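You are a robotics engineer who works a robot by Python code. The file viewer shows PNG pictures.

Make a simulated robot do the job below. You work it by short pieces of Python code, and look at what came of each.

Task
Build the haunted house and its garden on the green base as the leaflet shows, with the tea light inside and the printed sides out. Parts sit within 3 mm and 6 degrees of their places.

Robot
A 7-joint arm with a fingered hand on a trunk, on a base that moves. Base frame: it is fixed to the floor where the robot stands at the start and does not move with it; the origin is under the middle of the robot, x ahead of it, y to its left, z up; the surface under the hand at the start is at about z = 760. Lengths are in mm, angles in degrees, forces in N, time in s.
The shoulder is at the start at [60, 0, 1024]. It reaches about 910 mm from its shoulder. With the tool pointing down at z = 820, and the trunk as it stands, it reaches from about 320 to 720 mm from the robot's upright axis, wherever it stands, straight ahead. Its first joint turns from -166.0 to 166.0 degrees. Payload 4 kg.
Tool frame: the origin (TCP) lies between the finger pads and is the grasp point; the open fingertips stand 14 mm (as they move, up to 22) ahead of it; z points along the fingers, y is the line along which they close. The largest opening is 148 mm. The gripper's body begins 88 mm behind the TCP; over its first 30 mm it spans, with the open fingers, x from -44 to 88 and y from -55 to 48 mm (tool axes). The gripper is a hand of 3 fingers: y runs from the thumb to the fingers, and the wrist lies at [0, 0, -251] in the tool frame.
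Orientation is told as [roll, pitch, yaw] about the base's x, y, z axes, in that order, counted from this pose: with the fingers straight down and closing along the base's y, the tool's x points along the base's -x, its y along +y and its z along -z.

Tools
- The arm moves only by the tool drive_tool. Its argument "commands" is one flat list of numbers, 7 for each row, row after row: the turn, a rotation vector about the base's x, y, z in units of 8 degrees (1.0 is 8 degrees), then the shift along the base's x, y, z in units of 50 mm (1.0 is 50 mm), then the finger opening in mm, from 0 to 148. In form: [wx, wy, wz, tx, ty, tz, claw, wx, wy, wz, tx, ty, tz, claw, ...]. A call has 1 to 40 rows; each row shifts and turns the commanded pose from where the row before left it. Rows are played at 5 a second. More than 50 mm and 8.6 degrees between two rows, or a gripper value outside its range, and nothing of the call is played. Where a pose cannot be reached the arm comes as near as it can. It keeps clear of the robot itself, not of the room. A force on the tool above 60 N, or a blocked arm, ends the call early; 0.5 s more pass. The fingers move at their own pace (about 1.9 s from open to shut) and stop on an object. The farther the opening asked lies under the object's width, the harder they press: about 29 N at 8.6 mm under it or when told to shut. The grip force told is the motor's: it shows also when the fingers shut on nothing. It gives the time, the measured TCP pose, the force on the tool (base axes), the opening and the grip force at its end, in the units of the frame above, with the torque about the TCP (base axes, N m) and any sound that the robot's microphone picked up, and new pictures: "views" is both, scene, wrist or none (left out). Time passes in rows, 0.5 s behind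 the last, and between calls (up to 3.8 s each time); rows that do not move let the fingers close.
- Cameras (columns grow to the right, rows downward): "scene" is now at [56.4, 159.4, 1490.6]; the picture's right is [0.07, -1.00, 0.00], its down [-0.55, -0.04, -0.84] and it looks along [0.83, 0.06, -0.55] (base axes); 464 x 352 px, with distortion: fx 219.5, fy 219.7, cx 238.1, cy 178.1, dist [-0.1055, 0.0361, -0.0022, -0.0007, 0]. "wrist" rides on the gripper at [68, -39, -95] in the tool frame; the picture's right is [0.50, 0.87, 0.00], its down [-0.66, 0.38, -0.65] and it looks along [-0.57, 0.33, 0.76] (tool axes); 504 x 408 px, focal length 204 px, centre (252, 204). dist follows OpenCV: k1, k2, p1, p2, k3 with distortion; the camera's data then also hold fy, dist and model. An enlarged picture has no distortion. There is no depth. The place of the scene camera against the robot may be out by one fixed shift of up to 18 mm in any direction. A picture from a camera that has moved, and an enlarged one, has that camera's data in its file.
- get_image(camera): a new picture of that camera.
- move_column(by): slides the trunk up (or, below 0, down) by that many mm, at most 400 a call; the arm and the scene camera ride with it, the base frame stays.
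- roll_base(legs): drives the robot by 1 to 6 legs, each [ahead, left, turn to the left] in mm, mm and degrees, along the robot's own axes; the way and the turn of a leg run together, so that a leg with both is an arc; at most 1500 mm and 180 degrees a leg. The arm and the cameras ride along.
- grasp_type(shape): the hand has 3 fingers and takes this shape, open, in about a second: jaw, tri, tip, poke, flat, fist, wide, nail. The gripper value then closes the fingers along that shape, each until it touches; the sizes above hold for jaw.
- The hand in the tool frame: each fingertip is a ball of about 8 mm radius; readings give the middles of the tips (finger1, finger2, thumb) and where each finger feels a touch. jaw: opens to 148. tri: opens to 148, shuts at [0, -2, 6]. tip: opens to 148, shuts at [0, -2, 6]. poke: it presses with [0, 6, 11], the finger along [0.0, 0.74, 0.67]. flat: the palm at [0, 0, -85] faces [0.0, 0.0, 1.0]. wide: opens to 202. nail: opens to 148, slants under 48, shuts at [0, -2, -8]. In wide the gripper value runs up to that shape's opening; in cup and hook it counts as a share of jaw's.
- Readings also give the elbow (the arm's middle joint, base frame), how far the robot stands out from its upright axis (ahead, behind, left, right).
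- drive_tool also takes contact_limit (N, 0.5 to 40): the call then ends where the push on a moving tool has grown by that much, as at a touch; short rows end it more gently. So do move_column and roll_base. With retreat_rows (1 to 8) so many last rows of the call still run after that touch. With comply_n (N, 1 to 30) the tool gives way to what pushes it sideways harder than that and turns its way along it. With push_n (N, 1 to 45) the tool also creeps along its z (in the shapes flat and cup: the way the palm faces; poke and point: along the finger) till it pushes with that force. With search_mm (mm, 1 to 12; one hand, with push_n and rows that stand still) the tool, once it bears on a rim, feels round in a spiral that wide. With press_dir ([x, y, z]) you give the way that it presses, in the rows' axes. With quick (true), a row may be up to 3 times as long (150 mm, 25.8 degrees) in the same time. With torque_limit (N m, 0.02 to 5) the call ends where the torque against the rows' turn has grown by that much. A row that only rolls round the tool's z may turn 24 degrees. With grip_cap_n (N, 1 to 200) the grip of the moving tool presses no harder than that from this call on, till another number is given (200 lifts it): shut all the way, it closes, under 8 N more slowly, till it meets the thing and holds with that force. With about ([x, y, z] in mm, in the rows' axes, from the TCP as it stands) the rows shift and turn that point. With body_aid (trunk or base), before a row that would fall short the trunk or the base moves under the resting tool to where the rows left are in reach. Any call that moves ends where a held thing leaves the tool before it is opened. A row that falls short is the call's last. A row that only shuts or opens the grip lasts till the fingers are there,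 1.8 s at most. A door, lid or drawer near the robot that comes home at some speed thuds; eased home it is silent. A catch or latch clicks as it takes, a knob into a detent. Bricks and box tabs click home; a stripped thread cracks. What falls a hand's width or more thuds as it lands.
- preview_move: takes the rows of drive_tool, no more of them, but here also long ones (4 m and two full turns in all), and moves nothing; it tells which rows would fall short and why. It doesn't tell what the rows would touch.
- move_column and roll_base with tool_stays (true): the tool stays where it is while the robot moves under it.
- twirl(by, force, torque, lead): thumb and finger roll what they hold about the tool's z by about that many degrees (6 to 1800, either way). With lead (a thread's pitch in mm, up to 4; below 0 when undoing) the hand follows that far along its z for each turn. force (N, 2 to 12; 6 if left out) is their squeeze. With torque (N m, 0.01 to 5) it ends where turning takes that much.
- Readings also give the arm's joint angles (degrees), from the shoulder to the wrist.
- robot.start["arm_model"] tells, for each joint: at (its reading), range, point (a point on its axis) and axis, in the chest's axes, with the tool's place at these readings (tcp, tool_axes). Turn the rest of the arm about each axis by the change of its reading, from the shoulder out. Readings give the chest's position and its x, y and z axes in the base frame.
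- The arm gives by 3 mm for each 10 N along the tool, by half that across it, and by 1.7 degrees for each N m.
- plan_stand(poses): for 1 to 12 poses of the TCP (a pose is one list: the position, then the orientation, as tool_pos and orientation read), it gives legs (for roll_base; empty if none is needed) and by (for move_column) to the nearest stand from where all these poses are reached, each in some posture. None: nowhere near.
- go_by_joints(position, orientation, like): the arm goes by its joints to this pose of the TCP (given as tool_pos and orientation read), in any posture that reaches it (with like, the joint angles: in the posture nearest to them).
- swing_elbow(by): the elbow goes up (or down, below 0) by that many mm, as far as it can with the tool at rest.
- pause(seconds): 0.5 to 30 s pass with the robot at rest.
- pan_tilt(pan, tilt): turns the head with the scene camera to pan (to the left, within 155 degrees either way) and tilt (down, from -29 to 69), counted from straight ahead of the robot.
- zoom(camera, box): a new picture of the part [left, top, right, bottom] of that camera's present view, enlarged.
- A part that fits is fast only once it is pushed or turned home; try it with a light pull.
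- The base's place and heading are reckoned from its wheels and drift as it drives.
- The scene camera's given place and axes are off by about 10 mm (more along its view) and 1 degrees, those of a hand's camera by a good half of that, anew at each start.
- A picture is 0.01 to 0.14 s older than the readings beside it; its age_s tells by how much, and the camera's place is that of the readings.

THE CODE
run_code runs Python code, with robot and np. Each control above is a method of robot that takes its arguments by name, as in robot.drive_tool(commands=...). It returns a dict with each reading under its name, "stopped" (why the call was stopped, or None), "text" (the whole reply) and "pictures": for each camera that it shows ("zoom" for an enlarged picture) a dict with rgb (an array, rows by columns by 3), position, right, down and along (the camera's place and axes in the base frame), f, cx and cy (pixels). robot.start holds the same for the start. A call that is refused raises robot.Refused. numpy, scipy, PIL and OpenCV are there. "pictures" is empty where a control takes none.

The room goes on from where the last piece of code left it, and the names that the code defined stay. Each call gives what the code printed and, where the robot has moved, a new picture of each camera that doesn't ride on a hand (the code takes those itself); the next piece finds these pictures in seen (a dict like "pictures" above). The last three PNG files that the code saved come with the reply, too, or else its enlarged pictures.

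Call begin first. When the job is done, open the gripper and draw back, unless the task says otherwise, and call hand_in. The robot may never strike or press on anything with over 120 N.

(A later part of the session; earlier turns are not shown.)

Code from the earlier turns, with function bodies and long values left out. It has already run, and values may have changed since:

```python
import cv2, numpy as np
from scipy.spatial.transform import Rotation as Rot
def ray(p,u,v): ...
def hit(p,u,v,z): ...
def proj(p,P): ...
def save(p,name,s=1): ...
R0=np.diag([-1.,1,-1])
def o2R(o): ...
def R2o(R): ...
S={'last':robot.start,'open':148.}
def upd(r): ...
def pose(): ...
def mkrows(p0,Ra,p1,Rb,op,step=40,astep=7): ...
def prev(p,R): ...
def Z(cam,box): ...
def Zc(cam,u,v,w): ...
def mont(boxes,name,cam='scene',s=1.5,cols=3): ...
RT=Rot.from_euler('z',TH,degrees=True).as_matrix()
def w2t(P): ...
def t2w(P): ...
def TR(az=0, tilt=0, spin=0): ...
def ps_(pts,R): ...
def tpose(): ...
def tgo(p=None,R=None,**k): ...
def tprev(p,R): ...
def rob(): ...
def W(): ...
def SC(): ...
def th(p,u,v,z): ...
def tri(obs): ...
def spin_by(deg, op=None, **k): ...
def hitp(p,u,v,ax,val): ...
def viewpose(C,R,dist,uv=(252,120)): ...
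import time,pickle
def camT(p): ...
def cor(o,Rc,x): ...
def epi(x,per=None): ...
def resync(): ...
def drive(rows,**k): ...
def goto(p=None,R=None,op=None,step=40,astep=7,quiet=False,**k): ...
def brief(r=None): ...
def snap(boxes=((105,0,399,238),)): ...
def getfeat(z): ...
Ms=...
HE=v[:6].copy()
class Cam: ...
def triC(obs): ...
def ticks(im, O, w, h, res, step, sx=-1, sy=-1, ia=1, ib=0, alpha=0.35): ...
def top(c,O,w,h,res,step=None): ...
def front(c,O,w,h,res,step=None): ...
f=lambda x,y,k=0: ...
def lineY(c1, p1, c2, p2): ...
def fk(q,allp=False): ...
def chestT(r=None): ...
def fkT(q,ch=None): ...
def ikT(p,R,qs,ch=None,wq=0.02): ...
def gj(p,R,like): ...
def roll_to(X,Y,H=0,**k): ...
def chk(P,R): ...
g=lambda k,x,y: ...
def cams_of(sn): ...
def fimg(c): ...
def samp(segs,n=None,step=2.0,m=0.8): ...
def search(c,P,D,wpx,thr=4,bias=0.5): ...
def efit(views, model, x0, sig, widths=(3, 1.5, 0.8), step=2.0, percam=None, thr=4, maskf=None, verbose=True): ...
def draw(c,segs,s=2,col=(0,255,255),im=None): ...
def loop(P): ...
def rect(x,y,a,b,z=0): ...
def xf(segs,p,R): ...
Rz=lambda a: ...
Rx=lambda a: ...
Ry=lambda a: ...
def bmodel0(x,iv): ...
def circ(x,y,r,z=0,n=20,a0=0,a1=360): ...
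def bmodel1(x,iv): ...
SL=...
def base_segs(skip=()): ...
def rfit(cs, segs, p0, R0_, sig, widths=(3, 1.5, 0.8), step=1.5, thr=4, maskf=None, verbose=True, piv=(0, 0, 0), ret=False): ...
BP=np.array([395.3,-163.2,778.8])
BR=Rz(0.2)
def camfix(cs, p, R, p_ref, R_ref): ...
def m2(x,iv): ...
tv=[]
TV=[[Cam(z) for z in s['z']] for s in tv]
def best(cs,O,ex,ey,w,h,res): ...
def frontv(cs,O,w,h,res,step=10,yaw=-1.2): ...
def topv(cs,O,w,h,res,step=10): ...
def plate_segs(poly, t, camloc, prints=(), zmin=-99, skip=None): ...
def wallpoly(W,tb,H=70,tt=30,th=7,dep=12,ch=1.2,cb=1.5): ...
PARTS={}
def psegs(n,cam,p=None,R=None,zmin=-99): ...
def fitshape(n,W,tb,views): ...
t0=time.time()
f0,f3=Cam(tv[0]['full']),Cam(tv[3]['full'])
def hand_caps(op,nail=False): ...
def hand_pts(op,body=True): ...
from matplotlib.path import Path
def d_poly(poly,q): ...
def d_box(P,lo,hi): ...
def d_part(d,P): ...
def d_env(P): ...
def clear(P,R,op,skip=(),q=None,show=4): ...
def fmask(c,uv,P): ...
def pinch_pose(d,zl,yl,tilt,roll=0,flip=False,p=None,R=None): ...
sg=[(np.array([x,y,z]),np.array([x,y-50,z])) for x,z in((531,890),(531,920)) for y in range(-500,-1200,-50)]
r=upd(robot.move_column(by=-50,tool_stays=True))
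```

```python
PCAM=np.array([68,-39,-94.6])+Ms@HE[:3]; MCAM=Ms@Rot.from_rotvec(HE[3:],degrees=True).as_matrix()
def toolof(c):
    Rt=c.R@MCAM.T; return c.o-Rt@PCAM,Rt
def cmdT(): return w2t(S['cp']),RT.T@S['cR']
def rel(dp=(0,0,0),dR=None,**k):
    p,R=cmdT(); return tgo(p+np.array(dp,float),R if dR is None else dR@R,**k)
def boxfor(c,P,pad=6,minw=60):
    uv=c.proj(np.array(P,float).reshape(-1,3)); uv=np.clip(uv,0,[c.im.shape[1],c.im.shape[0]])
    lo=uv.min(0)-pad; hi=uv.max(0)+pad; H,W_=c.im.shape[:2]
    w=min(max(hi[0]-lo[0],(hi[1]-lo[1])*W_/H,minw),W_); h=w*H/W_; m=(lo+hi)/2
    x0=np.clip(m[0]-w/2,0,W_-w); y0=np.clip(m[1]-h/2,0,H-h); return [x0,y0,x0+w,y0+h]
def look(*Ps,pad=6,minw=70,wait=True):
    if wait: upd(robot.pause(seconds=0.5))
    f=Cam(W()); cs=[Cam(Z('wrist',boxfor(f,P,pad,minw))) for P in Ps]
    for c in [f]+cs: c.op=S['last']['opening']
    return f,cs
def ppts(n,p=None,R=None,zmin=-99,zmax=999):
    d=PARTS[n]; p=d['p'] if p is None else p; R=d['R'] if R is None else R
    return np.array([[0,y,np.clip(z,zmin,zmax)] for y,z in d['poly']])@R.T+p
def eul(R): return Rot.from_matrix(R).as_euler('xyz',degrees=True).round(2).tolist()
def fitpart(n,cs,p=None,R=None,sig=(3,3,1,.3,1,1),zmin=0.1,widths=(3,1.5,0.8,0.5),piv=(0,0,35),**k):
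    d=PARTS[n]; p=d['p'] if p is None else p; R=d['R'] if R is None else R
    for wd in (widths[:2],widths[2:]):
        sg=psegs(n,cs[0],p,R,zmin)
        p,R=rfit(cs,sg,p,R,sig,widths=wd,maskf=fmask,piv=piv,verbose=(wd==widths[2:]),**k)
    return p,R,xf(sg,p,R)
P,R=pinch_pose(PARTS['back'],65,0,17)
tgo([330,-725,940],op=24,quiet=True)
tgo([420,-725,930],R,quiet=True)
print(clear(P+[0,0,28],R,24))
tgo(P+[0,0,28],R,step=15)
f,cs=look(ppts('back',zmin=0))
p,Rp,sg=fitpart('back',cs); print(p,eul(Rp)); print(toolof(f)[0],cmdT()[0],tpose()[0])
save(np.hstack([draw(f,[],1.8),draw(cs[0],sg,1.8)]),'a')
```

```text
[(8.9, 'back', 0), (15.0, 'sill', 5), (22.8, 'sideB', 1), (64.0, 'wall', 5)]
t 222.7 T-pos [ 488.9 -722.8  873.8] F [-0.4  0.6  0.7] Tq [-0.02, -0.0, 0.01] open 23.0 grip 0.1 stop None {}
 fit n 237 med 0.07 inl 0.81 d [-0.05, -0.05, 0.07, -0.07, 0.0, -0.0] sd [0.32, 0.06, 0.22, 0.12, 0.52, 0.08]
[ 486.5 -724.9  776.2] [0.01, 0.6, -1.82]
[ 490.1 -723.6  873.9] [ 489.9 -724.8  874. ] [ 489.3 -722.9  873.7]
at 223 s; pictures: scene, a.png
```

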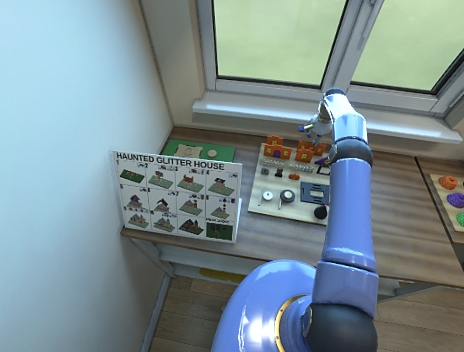

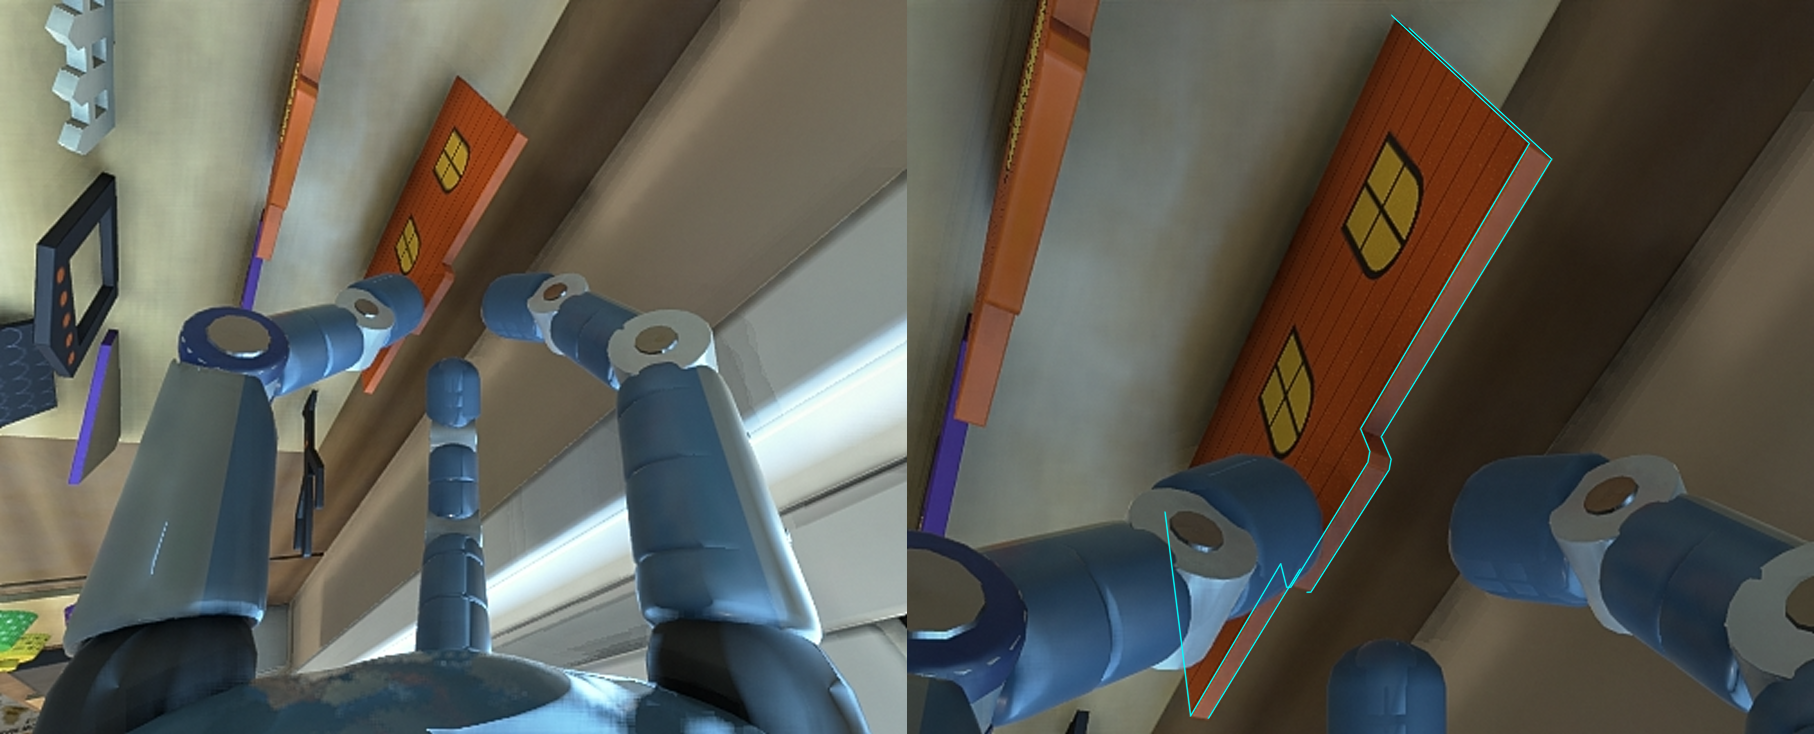

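```python
def plate_segs(poly,t,camloc,prints=(),zmin=-99,skip=None):
    poly=np.array(poly,float); segs=[]; c=np.array(camloc,float)
    near=-t/2 if c[0]<0 else t/2; face=abs(c[0])>t/2
    for a,b in loop(poly):
        if min(a[1],b[1])<zmin-0.2: continue
        d=b-a; n=np.array([d[1],-d[0]]); vis=n@(c[1:]-a)>0
        if face or vis: segs.append((np.r_[near,a],np.r_[near,b]))
        if vis: segs.append((np.r_[-near,a],np.r_[-near,b]))
    if c[0]<-t/2:
        for a,b in prints: segs.append((np.r_[-t/2,a],np.r_[-t/2,b]))
    return np.array(segs)
p,Rp,sg=fitpart('back',cs,p,Rp); print(p,eul(Rp))
def servo(f,P,R,**k):
    pt,Rt=toolof(f); print(' servo',P-pt,Rot.from_matrix(R@Rt.T).as_rotvec(degrees=True).round(2).tolist())
    return rel(P-pt,R@Rt.T,**k)
P,R=pinch_pose(PARTS['back'],65,0,17,p=p,R=Rp)
r=servo(f,P,R,step=5,contact_limit=3)
f,cs=look(ppts('back',zmin=0))
p,Rp,sg=fitpart('back',cs); print(p,eul(Rp))
P,R=pinch_pose(PARTS['back'],65,0,17,p=p,R=Rp); print(P-toolof(f)[0],S['last']['joint angles'])
uv=proj(SC(),S['cp'])[0]; z=Zc('scene',uv[0],uv[1],70)
save(np.hstack([draw(cs[0],sg,1.8),cv2.resize(z['rgb'],(967,734))]),'a')
```

```text
fit n 274 med 0.06 inl 0.82 d [0.0, -0.06, -0.02, -0.08, -0.01, -0.02] sd [0.1, 0.05, 0.23, 0.09, 0.06, 0.06]
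[ 487.3 -725.   776.2] [-0.09, -0.11, -1.88]
 servo [ -1.3  -1.4 -25.9] [-0.16, -0.6, -0.2]
t 224.9 T-pos [ 488.1 -726.9  849.6] F [-0.3 -0.4  0.6] Tq [-0.02, 0.02, 0.01] open 23.0 grip 0.1 stop None {}
 fit n 313 med 0.07 inl 0.88 d [0.02, -0.03, -0.04, -0.03, 0.03, -0.03] sd [0.07, 0.04, 0.14, 0.08, 0.08, 0.06]
[ 486.7 -725.   776.6] [0.07, 0.01, -1.89]
[ 0.1  0.6 -0.9] [7.4, 74.7, 11.0, 34.7, -11.8, 53.9, 1.4]
at 225 s; pictures: scene, a.png
```

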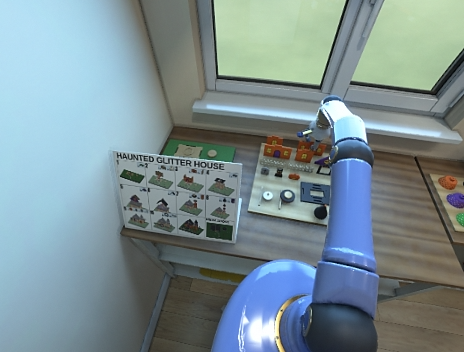

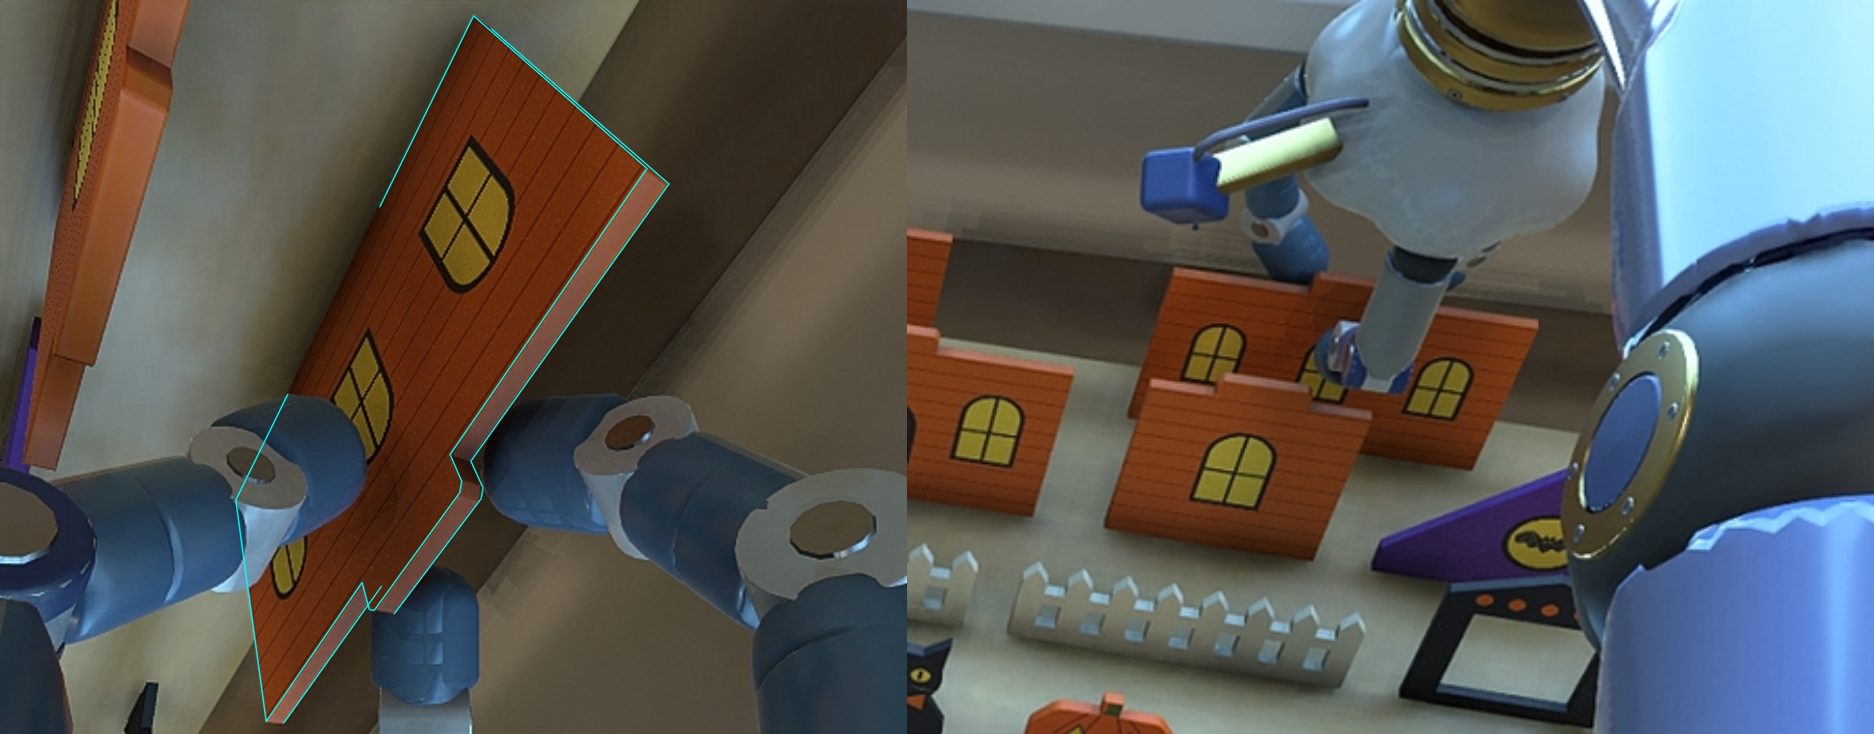

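```python
def grip(op,n=2,**k):
    S['open']=op; r=drive([[0]*6+[op]]*n,**k); brief(r); return r
def inhand(f,p,R):
    pt,Rt=toolof(f); return Rt.T@(p-pt),Rt.T@R
rel([0,0.4,-1.5],quiet=True)
grip(15,grip_cap_n=12)
r=grip(0,4); print(r['text'])
f,cs=look(ppts('back',zmin=0))
p,Rp,sg=fitpart('back',cs,sig=(3,3,1,1,3,1)); print(p,eul(Rp))
H0=inhand(f,p,Rp); print(H0[0]+H0[1]@[0,0,65])
save(draw(cs[0],sg,1.8),'a')
```

```text
t 227.2 T-pos [ 488.5 -725.7  847.3] F [-1.1  0.3  0.5] Tq [0.02, 0.03, 0.0] open 14.5 grip 2.8 stop None {'touch': [[6.7, 0.6, 2.3], [-6.4, -0.5, 1.7], [-0.3, -5.9, 6.1]]}
t 228.4 T-pos [ 488.1 -725.7  846.9] F [-1.   0.1  0.2] Tq [-0.0, 0.04, -0.02] open 13.4 grip 12.1 stop None {'touch': [None, None, [-0.2, -6.3, 6.5]]}
t: 228.4
tool_pos: [1084.8, -304.0, 846.9]
orientation: [17.1, -0.1, -161.1]
force: [-0.3, 1.0, 0.2]
mean force: [-0.41, 0.56, 0.04]
torque: [0.04, 0.02, -0.02]
opening: 13.4
finger_force: 12.1
shape: jaw
fingertips: [[6.4, 4.4, 2.0], [-6.3, 4.5, 2.8], [0.5, -10.9, 4.0]]
touch: [-, -, [-0.2, -6.3, 6.5]]
joint angles: [7.3, 74.9, 11.0, 34.6, -11.8, 54.0, 1.4]
elbow: [957.4, 69.3, 1157.1]
joints allow a turn about the tool's z of: [180.0, -180.0]
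trunk travel left (down, up): [-539.0, 51.0]
robot x, y, heading: [852.0, 443.9, -69.1]
stands out: [811.0, 354.0, 338.0, 326.0]
chest position: [851.7, 446.3, 1104.0]
chest axes: [[0.3561, -0.9344, -0.0001], [0.9344, 0.3561, 0.0], [0.0001, -0.0001, 1.0]]
head pan, tilt: [10.0, 52.1]
 fit n 303 med 0.07 inl 0.86 d [0.04, -0.04, -0.07, -0.1, 0.03, -0.06] sd [0.08, 0.05, 0.14, 0.08, 0.08, 0.06]
[ 487.  -725.1  776.7] [-0.03, -1.26, -1.87]
[ 0.5 -4.   4.5]
at 229 s; pictures: scene, a.png
```

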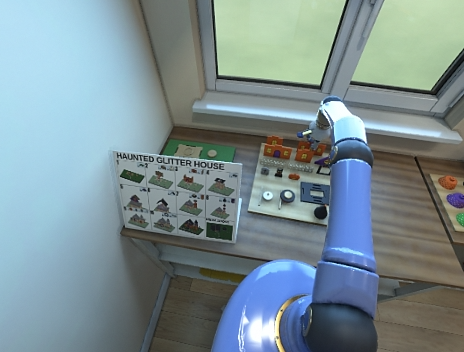

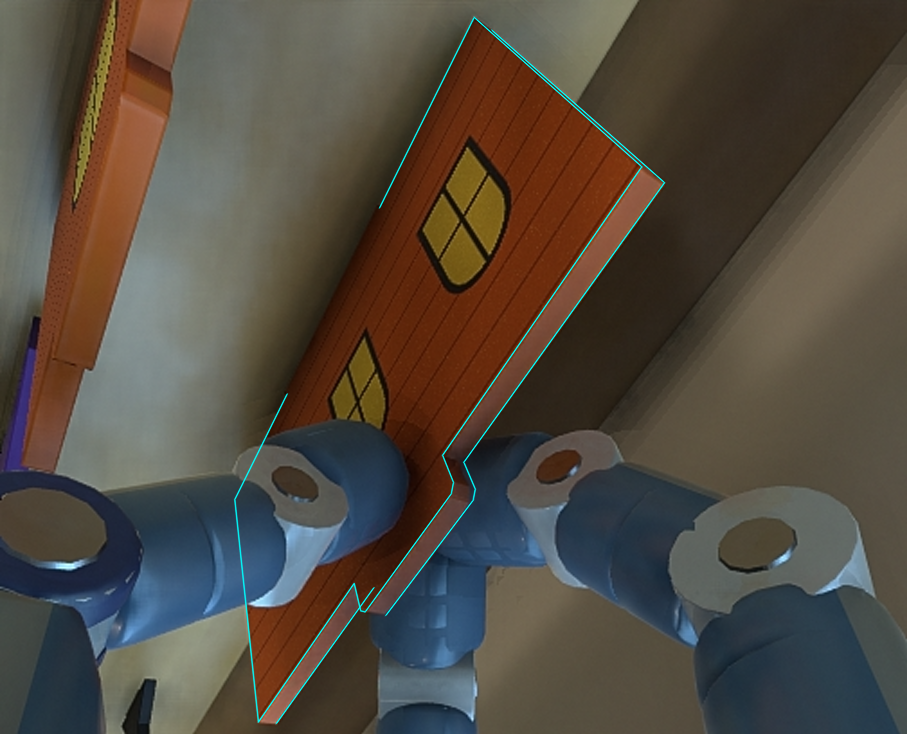

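```python
def held(n,H,sig=(1,1,1,1,3,2),zmin=-99,piv=(0,0,65),wait=True,widths=(3,1.5,0.8,0.5),extra=()):
    p,R=tpose()
    f,cs=look(ppts(n,p+R@H[0],R@H[1]),*extra,wait=wait,pad=10)
    pt,Rt=toolof(f)
    p,Rp,sg=fitpart(n,cs[:1],pt+Rt@H[0],Rt@H[1],sig=sig,zmin=zmin,piv=piv,widths=widths)
    Hn=inhand(f,p,Rp); print(n,'at',p,eul(Rp),'in-hand pivot',(Hn[0]+Hn[1]@piv).round(2).tolist(),'turned',(Rt@Rot.from_matrix(Hn[1]@H[1].T).as_rotvec(degrees=True)).round(2).tolist())
    return f,cs,p,Rp,sg,Hn
r=rel([0,0,5],step=2.5,contact_limit=6); print(r['fingertips'])
f,cs,p,Rp,sg,H1=held('back',H0,zmin=0,sig=(2,2,5,1,3,2))
save(draw(cs[0],sg,1.8),'a')
```

```text
t 229.7 T-pos [ 488.7 -725.   852.5] F [-0.6 -0.3 -0.8] Tq [-0.0, 0.02, 0.0] open 13.3 grip 11.5 stop None {'touch': [None, None, [0.1, -6.5, 6.1]]}
[[6.4, 4.4, 2.0], [-6.3, 4.5, 2.8], [0.5, -10.9, 4.0]]
 fit n 307 med 0.06 inl 0.87 d [0.07, 0.01, -0.08, -0.09, 0.05, -0.06] sd [0.1, 0.06, 0.14, 0.08, 0.08, 0.07]
back at [ 488.2 -724.2  782. ] [-0.13, -1.56, -1.82] in-hand pivot [0.53, -4.04, 4.54] turned [-0.1, -0.19, -0.01]
at 230 s; pictures: scene, a.png
```

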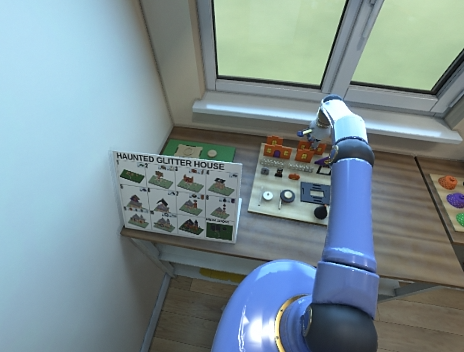

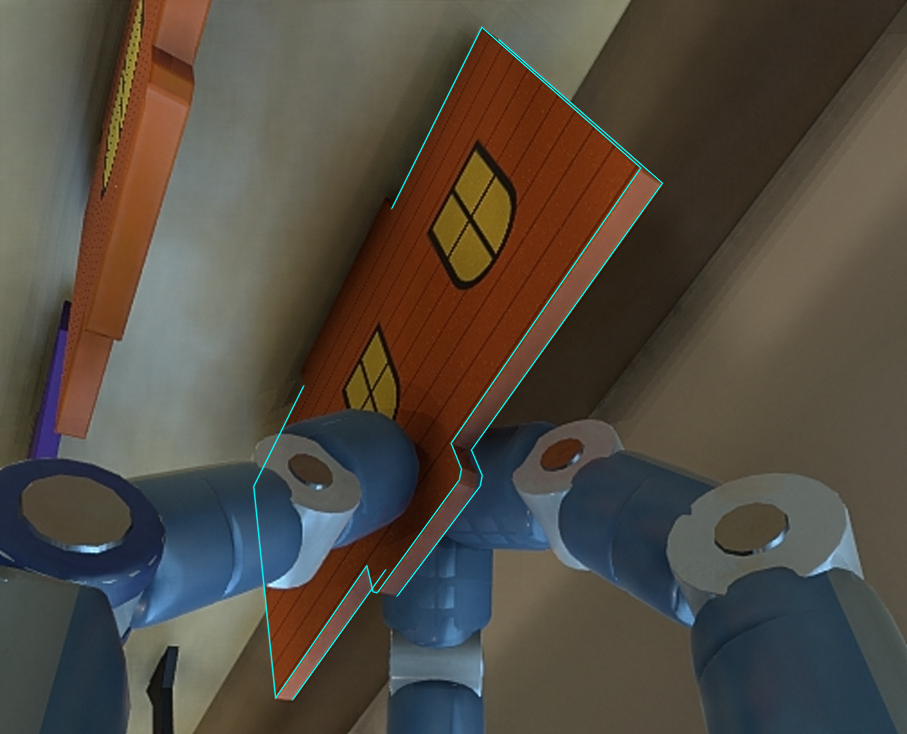

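```python
r=rel([0,0,17],step=3,contact_limit=6); print(r['fingertips'])
f,cs,p,Rp,sg,H2=held('back',H1,zmin=0,sig=(2,2,5,3,10,3),widths=(6,3,0.8,0.5))
upd(robot.pause(seconds=3))
f,cs,p,Rp,sg,H3=held('back',H2,zmin=0,sig=(2,2,5,3,10,3))
uv=proj(SC(),t2w(p+[0,0,30]))[0]; z=Zc('scene',uv[0],uv[1],60)
save(np.hstack([draw(cs[0],sg,1.8),cv2.resize(z['rgb'],(967,734))]),'a')
```

```text
t 231.8 T-pos [ 487.7 -724.4  868.5] F [-0.5  0.1 -0.1] Tq [-0.04, 0.0, -0.05] open 12.5 grip 12.2 stop None {'touch': [None, None, [0.1, -6.1, 4.0]]}
[[6.5, 4.3, 1.7], [-5.5, 4.2, 1.5], [0.5, -10.9, 4.0]]
 fit n 108 med 0.04 inl 0.80 d [-0.25, -0.06, 0.6, 0.28, 0.01, 0.11] sd [0.29, 0.08, 0.4, 0.28, 0.29, 0.22]
back at [ 484.7 -719.6  793.9] [3.16, 1.73, 0.44] in-hand pivot [1.08, -4.06, 7.5] turned [3.36, 3.27, 2.32]
 fit n 227 med 0.05 inl 0.83 d [-1.11, -0.08, 2.27, -0.37, -5.93, -0.29] sd [0.23, 0.06, 0.33, 0.15, 0.09, 0.1]
back at [ 503.4 -723.2  796.3] [0.87, -14.26, -1.68] in-hand pivot [0.67, -3.25, 7.19] turned [-2.46, -15.97, -2.35]
at 236 s; pictures: scene, a.png
```

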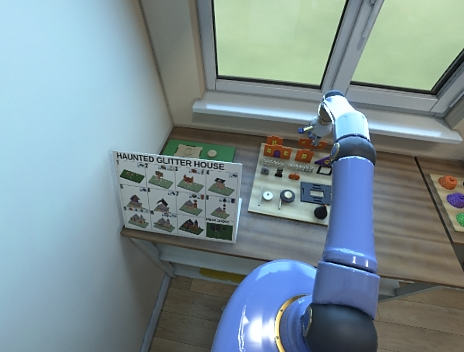

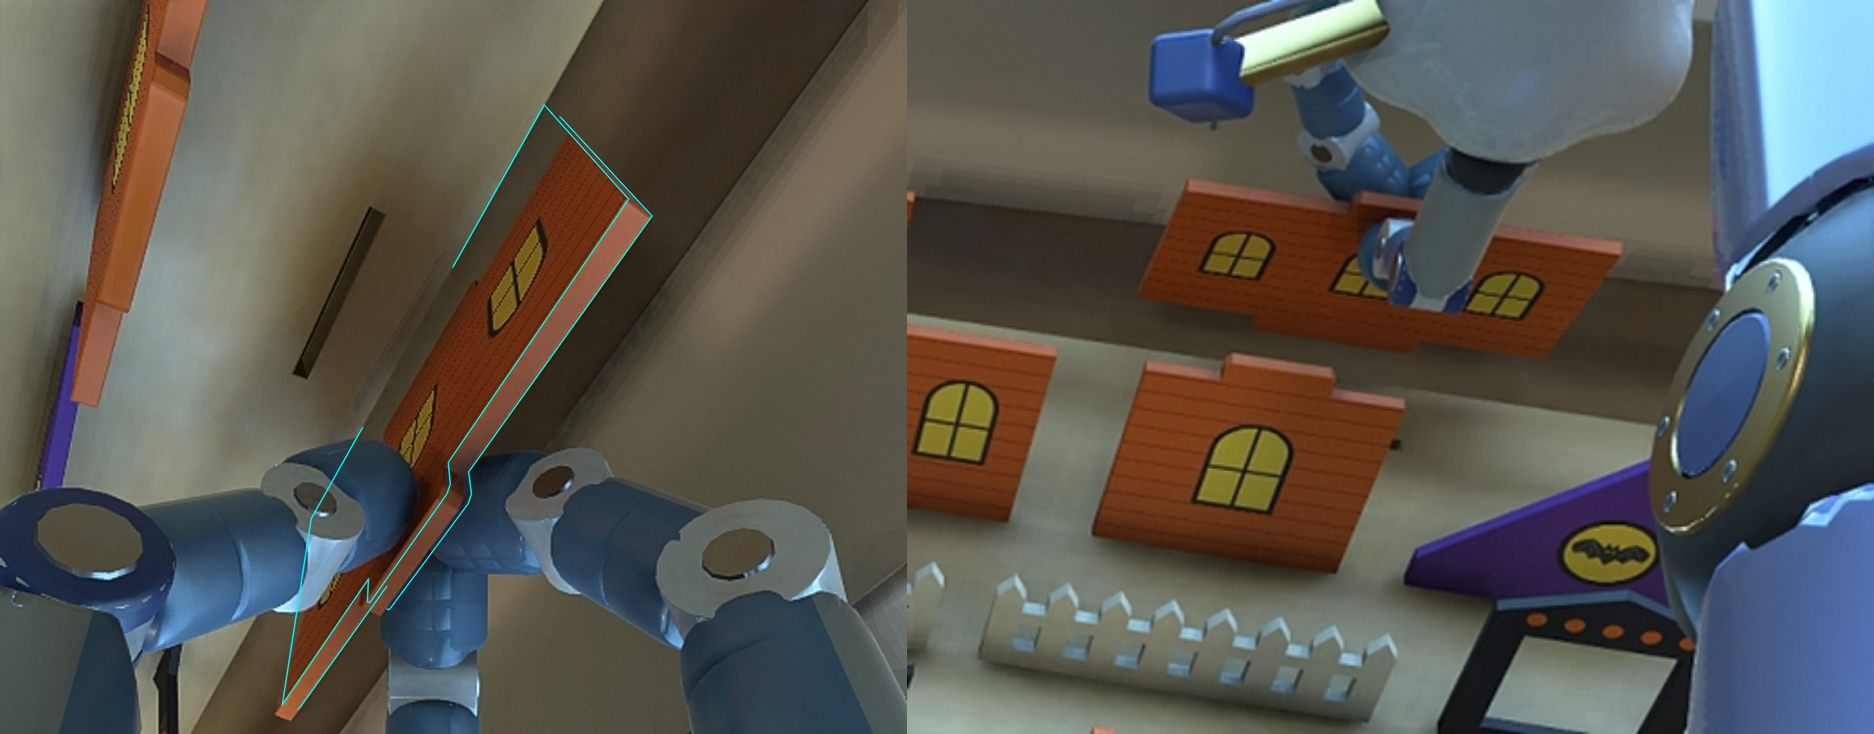

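```python
def score(cs,segs,tol=0.35):
    P,D,I=samp(segs,step=1.5,m=0.5); s=0
    for c in cs:
        sc=c.f/np.median((P-c.o)@c.R[:,2]); uv,n,ok,b=search(c,P,D,max(1.5,0.8*sc),4); ok&=fmask(c,uv,P)
        e=abs(((c.proj(P)-uv)*n).sum(1))/sc; s+=(ok&(e<tol)).sum()
    return s
def held(n,H,sig=(1,1,2,2,3,2),zmin=-99,piv=(0,0,65),wait=True,widths=(3,1.5,0.8,0.5),extra=(),swings=(0,),pad=12):
    p,R=tpose()
    f,cs=look(ppts(n,p+R@H[0],R@H[1]),*extra,wait=wait,pad=pad)
    pt,Rt=toolof(f); out=[]; piv=np.array(piv,float)
    for a in swings:
        R1=Rt@H[1]@Ry(a); p1=pt+Rt@(H[0]+H[1]@piv)-R1@piv
        import io,contextlib
        with contextlib.redirect_stdout(io.StringIO()) as b: p,Rp,sg=fitpart(n,cs[:1],p1,R1,sig=sig,zmin=zmin,piv=piv,widths=widths)
        out.append((score(cs[:1],sg),p,Rp,sg,b.getvalue()))
    sc,p,Rp,sg,txt=max(out,key=lambda o:o[0]); print(txt.strip(),'scores',[int(o[0]) for o in out])
    Hn=inhand(f,p,Rp); print(n,'at',p,eul(Rp),'in-hand pivot',(Hn[0]+Hn[1]@piv).round(2).tolist(),'turned',(Rt@Rot.from_matrix(Hn[1]@H[1].T).as_rotvec(degrees=True)).round(2).tolist())
    return f,cs,p,Rp,sg,Hn
f,cs,p,Rp,sg,H4=held('back',H3,zmin=0,swings=(0,-4,-8,-12))
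r=rel([0,0,15],step=5)
f,cs,p,Rp,sg,H4=held('back',H4,zmin=0,swings=(0,-3,3))
# read the bottom tab's outline on the wall's own plane
im=cs[0].warp(p+Rp@[-2,20,0],Rp@[0,-1,0],Rp@[0,0,-1],100,50,8)
zs=Cam(Zc('scene',*proj(SC(),t2w(p+[0,0,10]))[0],40),kind='scene')
save(np.hstack([draw(cs[0],sg,1.8),cv2.resize(zs.im,(967,734))]),'a'); save(ticks(im,[0,20,0],100,50,8,5,ia=1,ib=2,alpha=.2),'b')
```

```text
fit n 313 med 0.05 inl 0.96 d [-0.26, -0.09, 0.34, 0.16, -0.08, 0.12] sd [0.19, 0.06, 0.27, 0.08, 0.07, 0.06] scores [189, 302, 248, 227]
back at [ 509.  -724.3  800.5] [0.16, -20.4, -2.03] in-hand pivot [0.58, -3.56, 4.81] turned [-0.88, -6.11, -0.57]
t 237.2 T-pos [ 488.3 -724.7  882.9] F [-0.6 -1.  -0.3] Tq [-0.0, -0.01, -0.02] open 12.5 grip 11.4 stop None {'touch': [None, None, [0.2, -5.9, 3.6]]}
fit n 315 med 0.05 inl 0.95 d [-0.25, -0.26, 0.32, 0.15, -0.08, 0.14] sd [0.17, 0.06, 0.25, 0.08, 0.07, 0.06] scores [298, 251, 293]
back at [ 509.4 -724.3  817. ] [0.12, -20.4, -1.94] in-hand pivot [0.61, -3.73, 4.34] turned [-0.03, -0.04, 0.02]
at 238 s; pictures: scene, a.png, b.png
```

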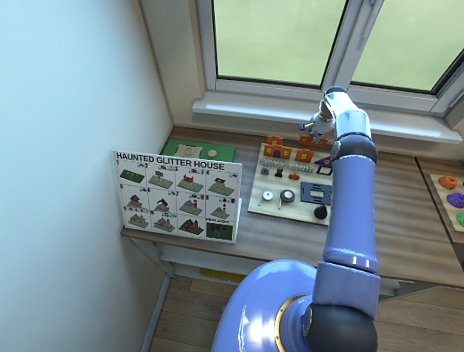

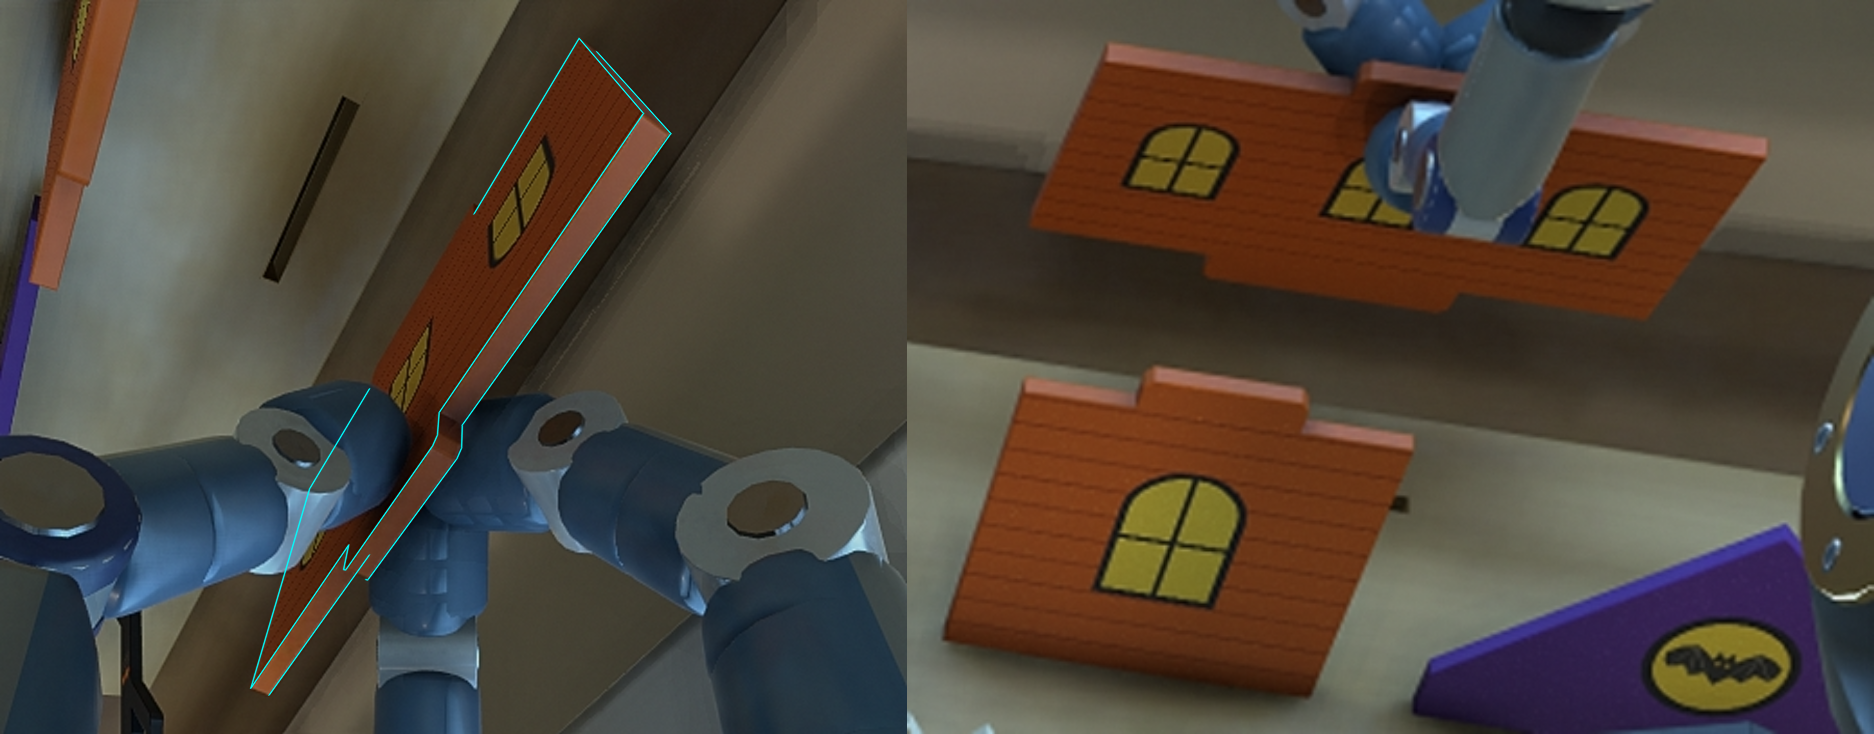

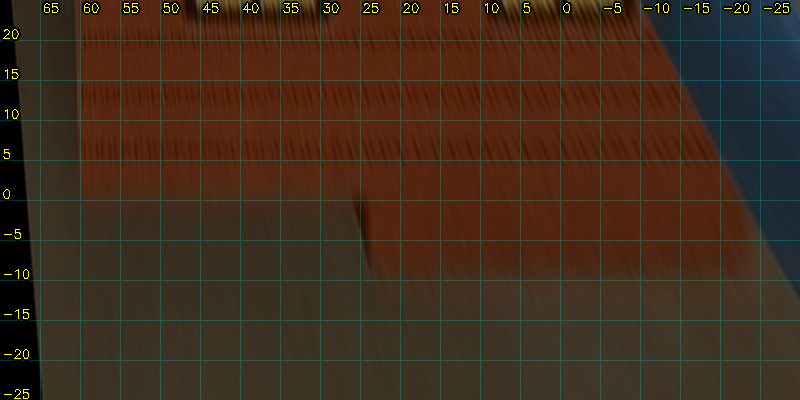

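```python
def wallpoly(W,tb,H=70,tt=30,th=7.5,dep=10,ch=1.2,cb=1.2):
    return [(-W/2,0),(-tb/2,0),(-tb/2,-dep+cb),(-tb/2+cb,-dep),(tb/2-cb,-dep),(tb/2,-dep+cb),(tb/2,0),(W/2,0),(W/2,H),(tt/2,H),(tt/2,H+th-ch),(tt/2-ch,H+th),(-tt/2+ch,H+th),(-tt/2,H+th-ch),(-tt/2,H),(-W/2,H)]
for n,W_,tb in (('back',120,48),('front',120,64),('sideA',71.2,40),('sideB',71.2,40)): PARTS[n]['poly']=wallpoly(W_,tb)
HH=H4; TRAYPOSE={n:(d['p'].copy(),d['R'].copy()) for n,d in PARTS.items()}
rel([-25,0,75],step=15,quiet=True)
tgo([340,-680,1010],TR(0,0,-90),step=20,astep=4)
f,cs,p,Rp,sg,HH=held('back',HH,swings=(0,-3,3))
roll_to(-312,-676); roll_to(-312,-380); roll_to(-290,-372)
f,cs,p,Rp,sg,HH=held('back',HH,swings=(0,-3,3))
save(np.hstack([draw(f,[],1.8),draw(cs[0],sg,1.8)]),'a')
```

```text
t 241.5 T-pos [ 338.3 -678.9 1009.1] F [-0.3  0.1 -0.2] Tq [-0.02, 0.03, 0.03] open 12.4 grip 12.4 stop None {'touch': [None, None, [0.0, -5.8, 3.6]]}
fit n 348 med 0.04 inl 0.93 d [-0.0, -0.16, 0.01, 0.05, 0.01, 0.01] sd [0.09, 0.06, 0.29, 0.09, 0.05, 0.04] scores [324, 324, 194]
back at [ 339.8 -677.3  940.2] [0.17, -3.12, 0.0] in-hand pivot [0.6, -3.44, 4.88] turned [-0.0, -0.46, 0.26]
robot (array([-313.7, -681.5]), -0.20000000000000284) stop None [684.0, 350.0, 338.0, 326.0] tool [ 320.5 -679.4 1010. ]
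robot (array([-315.4, -373.9]), 0.29999999999999716) stop None [684.0, 350.0, 340.0, 324.0] tool [ 320.3 -371.5 1008.9]
robot (array([-288.6, -370.4]), -0.10000000000000853) stop None [684.0, 335.0, 338.0, 324.0] tool [ 346.6 -373.  1009.8]
fit n 358 med 0.04 inl 0.91 d [-0.08, -0.13, 0.2, 0.05, -0.03, 0.05] sd [0.09, 0.05, 0.28, 0.09, 0.05, 0.04] scores [329, 267, 329]
back at [ 346.3 -372.5  939.1] [0.25, -3.18, 0.06] in-hand pivot [0.61, -3.52, 4.71] turned [0.01, -0.02, 0.0]
at 247 s; pictures: scene, a.png
```

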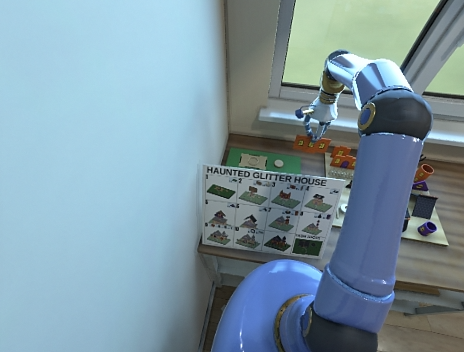

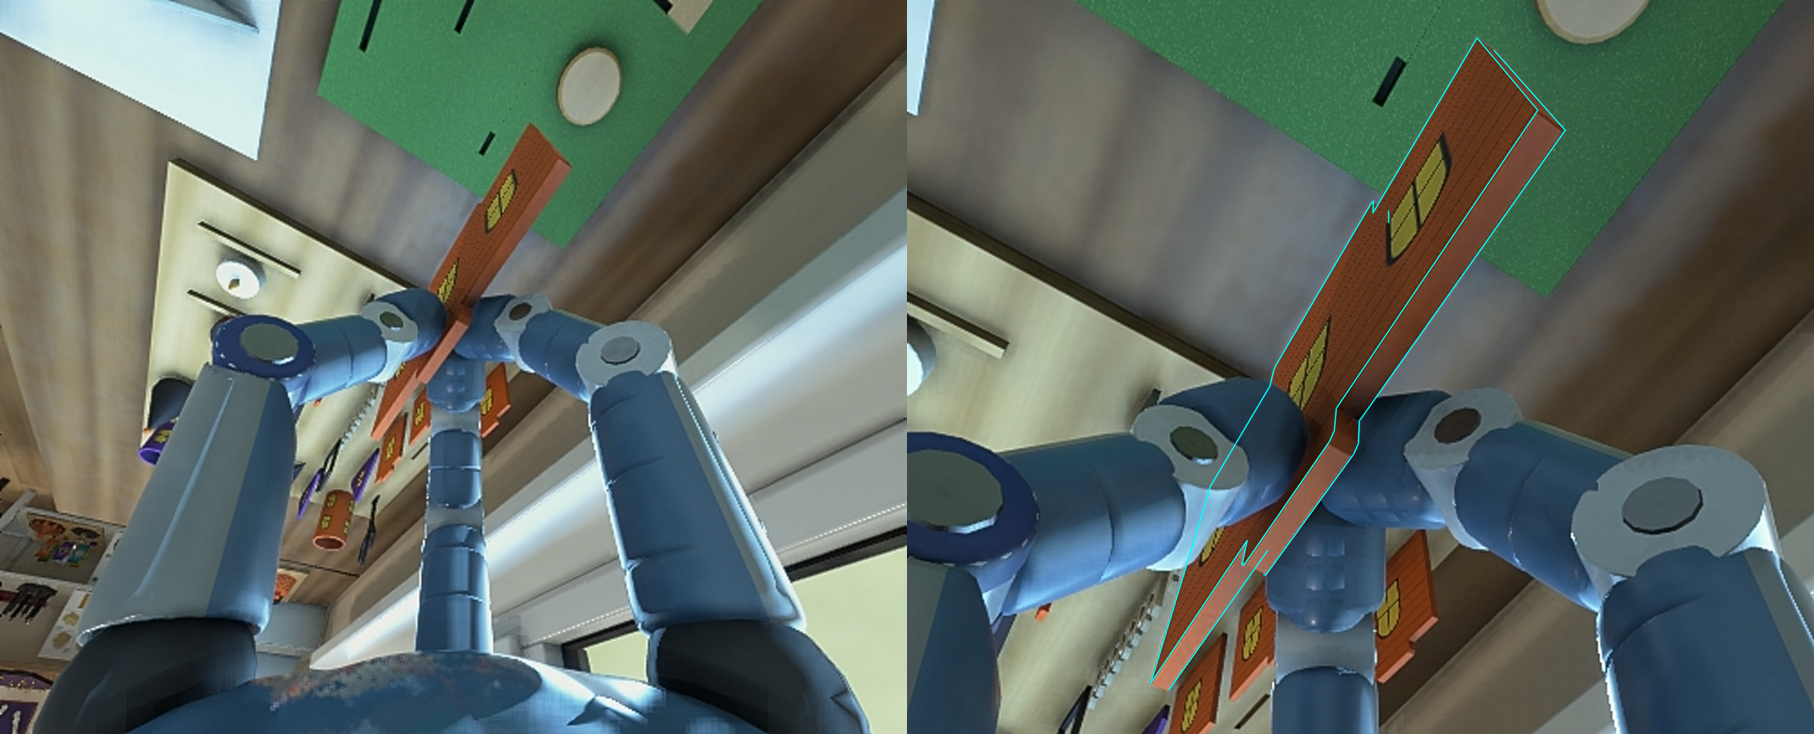

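```python
def tool_for(H,p,R):
    Rt=R@H[1].T; return p-Rt@H[0],Rt
def slotpose(s,yaw=0,bp=None,bR=None):
    bp=BP if bp is None else bp; bR=BR if bR is None else bR
    return bp+bR@[SL[s][0],SL[s][1],0], bR@Rz(yaw)
def leaned(p,R,lean,up,dep=10):
    # plate with its tab's bottom centre 'up' above the slot mouth; lean>0: top toward the robot
    Rl=Ry(-lean)@R; return p+[0,0,up]+Rl@[0,0,dep],Rl
print(S['last']['joint angles'],chestT()[0])
ps0,Rs0=slotpose('back',180)
for lean in (4,6,8):
    P,R=tool_for(HH,*leaned(ps0,Rs0,lean,2))
    q,e=ikT(P,R,[-17,75,0,35,0,60,-160]); print(lean,P,q,round(e,1),clear(P,R,12,skip=['back'],q=q))
tgo([330,-190,960],TR(0,0,-90),step=20,quiet=True); print(S['last']['joint angles'])
r=drive([[0,0,1,0,0,0,0]]*22); brief(); print(r['joint angles'])
f,cs,p,Rp,sg,HH=held('back',HH,swings=(0,-3,3))
```

```text
[6.7, 43.8, 11.9, 64.4, -8.6, 73.1, 4.6] [-289.  -370.  1105.7]
4 [ 424.1 -162.5  859.8] [ -18.7   73.5   -0.8   33.3   -1.5   65.9 -161. ] 0.0 [(53.1, 'sill', 2), (65.4, 'base', 3), (65.5, 'leaflet', 12), (84.4, 'table', 3)]
6 [ 421.3 -162.5  859.4] [ -19.2   69.4   -1.3   41.9   -2.    59.5 -160.3] 0.0 [(57.5, 'sill', 2), (64.8, 'base', 3), (78.9, 'leaflet', 12), (83.8, 'table', 3)]
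8 [ 418.6 -162.5  859. ] [ -19.8   66.4   -1.8   48.5   -2.4   54.1 -159.5] 0.0 [(61.8, 'sill', 2), (64.1, 'base', 3), (83.1, 'table', 3), (84.3, 'leaflet', 12)]
[-11.8, 48.8, 11.7, 64.7, -9.4, 67.8, 23.4]
t 254.0 T-pos [ 328.3 -189.4  958.5] F [-0.9 -0.5 -0.2] Tq [-0.02, 0.04, 0.02] open 12.4 grip 12.3 stop None {'touch': [None, None, [0.3, -6.5, 3.7]]}
[4.6, 55.4, 45.8, 65.7, -38.5, 73.0, -137.2]
fit n 360 med 0.04 inl 0.91 d [-0.0, 0.28, -0.07, -0.11, -0.01, 0.04] sd [0.08, 0.07, 0.27, 0.1, 0.04, 0.04] scores [341, 224, 271]
back at [ 327.8 -189.4  887.1] [0.55, -3.44, 176.04] in-hand pivot [0.54, -3.54, 4.65] turned [-0.13, 0.27, 0.22]
at 255 s; pictures: scene, 436_zoom.png
```

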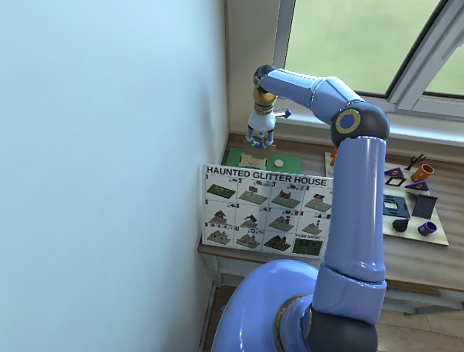

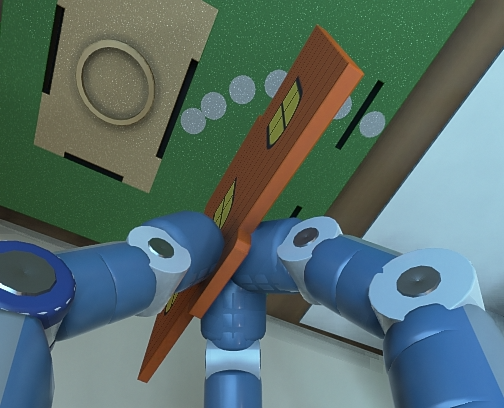

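```python
def occl(c,P,d,margin=1.2):
    # True where the part d hides the points P from the camera c
    if 'poly' in d:
        o=(c.o-d['p'])@d['R']; Q=(P-d['p'])@d['R']; hid=np.zeros(len(P),bool)
        for x in (-d['t']/2-margin*0.4,0,d['t']/2+margin*0.4):
            t=(x-o[0])/(Q[:,0]-o[0]+1e-9); X=o+t[:,None]*(Q-o)
            hid|=(t>0)&(t<1.01)&(d_poly(d['poly'],X[:,1:])<margin)
        return hid
    r=c.o-P; r/=np.linalg.norm(r,axis=1,keepdims=True); ts=np.arange(3,200,3.)
    X=P[:,None]+ts[None,:,None]*r[:,None]
    return (d_part(d,X.reshape(-1,3)).reshape(len(P),-1)<margin+1).any(1)
def mkmask(skip=(),near=lambda d:d['p'][1]>-420):
    def m(c,uv,P):
        ok=fmask(c,uv,P)
        for n,d in PARTS.items():
            if n not in skip and near(d): ok&=~occl(c,P,d)
        return ok
    return m
USED=set()
def fitbase(cs,p0=None,R0_=None,sig=(3,3,2,.15,.15,.5),widths=(3,1.5,0.7),piv=(0,0,0),verbose=True):
    return rfit(cs,base_segs(USED),BP if p0 is None else p0,BR if R0_ is None else R0_,sig,widths=widths,maskf=mkmask(),piv=piv,verbose=verbose)
def bpts(x0,x1,y0,y1): return np.array([[x,y,0] for x in (x0,x1) for y in (y0,y1)])@BR.T+BP
P,R=tool_for(HH,*leaned(ps0,Rs0,4,15))
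tgo(P+[-15,0,30],R,step=15,astep=3,quiet=True); print(clear(*cmdT(),12,skip=['back'],q=S['last']['joint angles']),S['last']['joint angles'])
tgo(P,R,step=10); print(clear(*cmdT(),12,skip=['back'],q=S['last']['joint angles']),S['last']['joint angles'])
f,cs,p,Rp,sg,HH=held('back',HH,extra=[bpts(-45,45,-65,65),bpts(25,50,-30,30)])
PARTS['back'].update(p=p,R=Rp)
bp,bR=fitbase([f],widths=(8,5,3)); bp,bR=fitbase(cs[1:2],bp,bR); print(bp,eul(bR))
save(np.hstack([draw(cs[1],np.vstack([sg,xf(base_segs(),bp,bR)]),1.8),draw(cs[2],[],1.8)]),'a')
```

```text
[(69.3, 'sill', 2), (91.3, 'wall', 12), (100.5, 'leaflet', 12), (108.3, 'base', 3)] [-4.2, 68.5, 41.9, 46.5, -44.8, 68.6, -144.0]
t 257.6 T-pos [ 421.5 -162.1  869.8] F [0.1 0.5 0.4] Tq [0.02, 0.03, -0.01] open 12.4 grip 11.8 stop None {'touch': [None, None, [0.3, -5.8, 3.8]]}
[(53.4, 'sill', 2), (68.9, 'leaflet', 12), (78.3, 'base', 3), (91.7, 'wall', 12)] [-6.9, 74.8, 41.0, 37.1, -45.0, 69.4, -147.5]
fit n 355 med 0.04 inl 0.94 d [0.05, -0.05, 0.33, -0.17, 0.04, 0.03] sd [0.04, 0.05, 0.26, 0.08, 0.05, 0.04] scores [343]
back at [ 430.5 -160.8  800.5] [0.1, 4.37, -179.82] in-hand pivot [0.58, -3.54, 4.6] turned [0.11, 0.15, 0.03]
 fit n 474 med 0.10 inl 0.88 d [0.53, -4.06, 1.39, 0.08, -0.14, -0.21] sd [0.04, 0.03, 0.11, 0.05, 0.05, 0.02]
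 fit n 281 med 0.08 inl 0.95 d [-0.06, 0.07, -0.28, -0.11, 0.04, 0.02] sd [0.05, 0.03, 0.16, 0.1, 0.11, 0.04]
[ 395.8 -167.2  779.9] [-0.03, -0.1, 0.01]
at 258 s; pictures: scene, a.png
```

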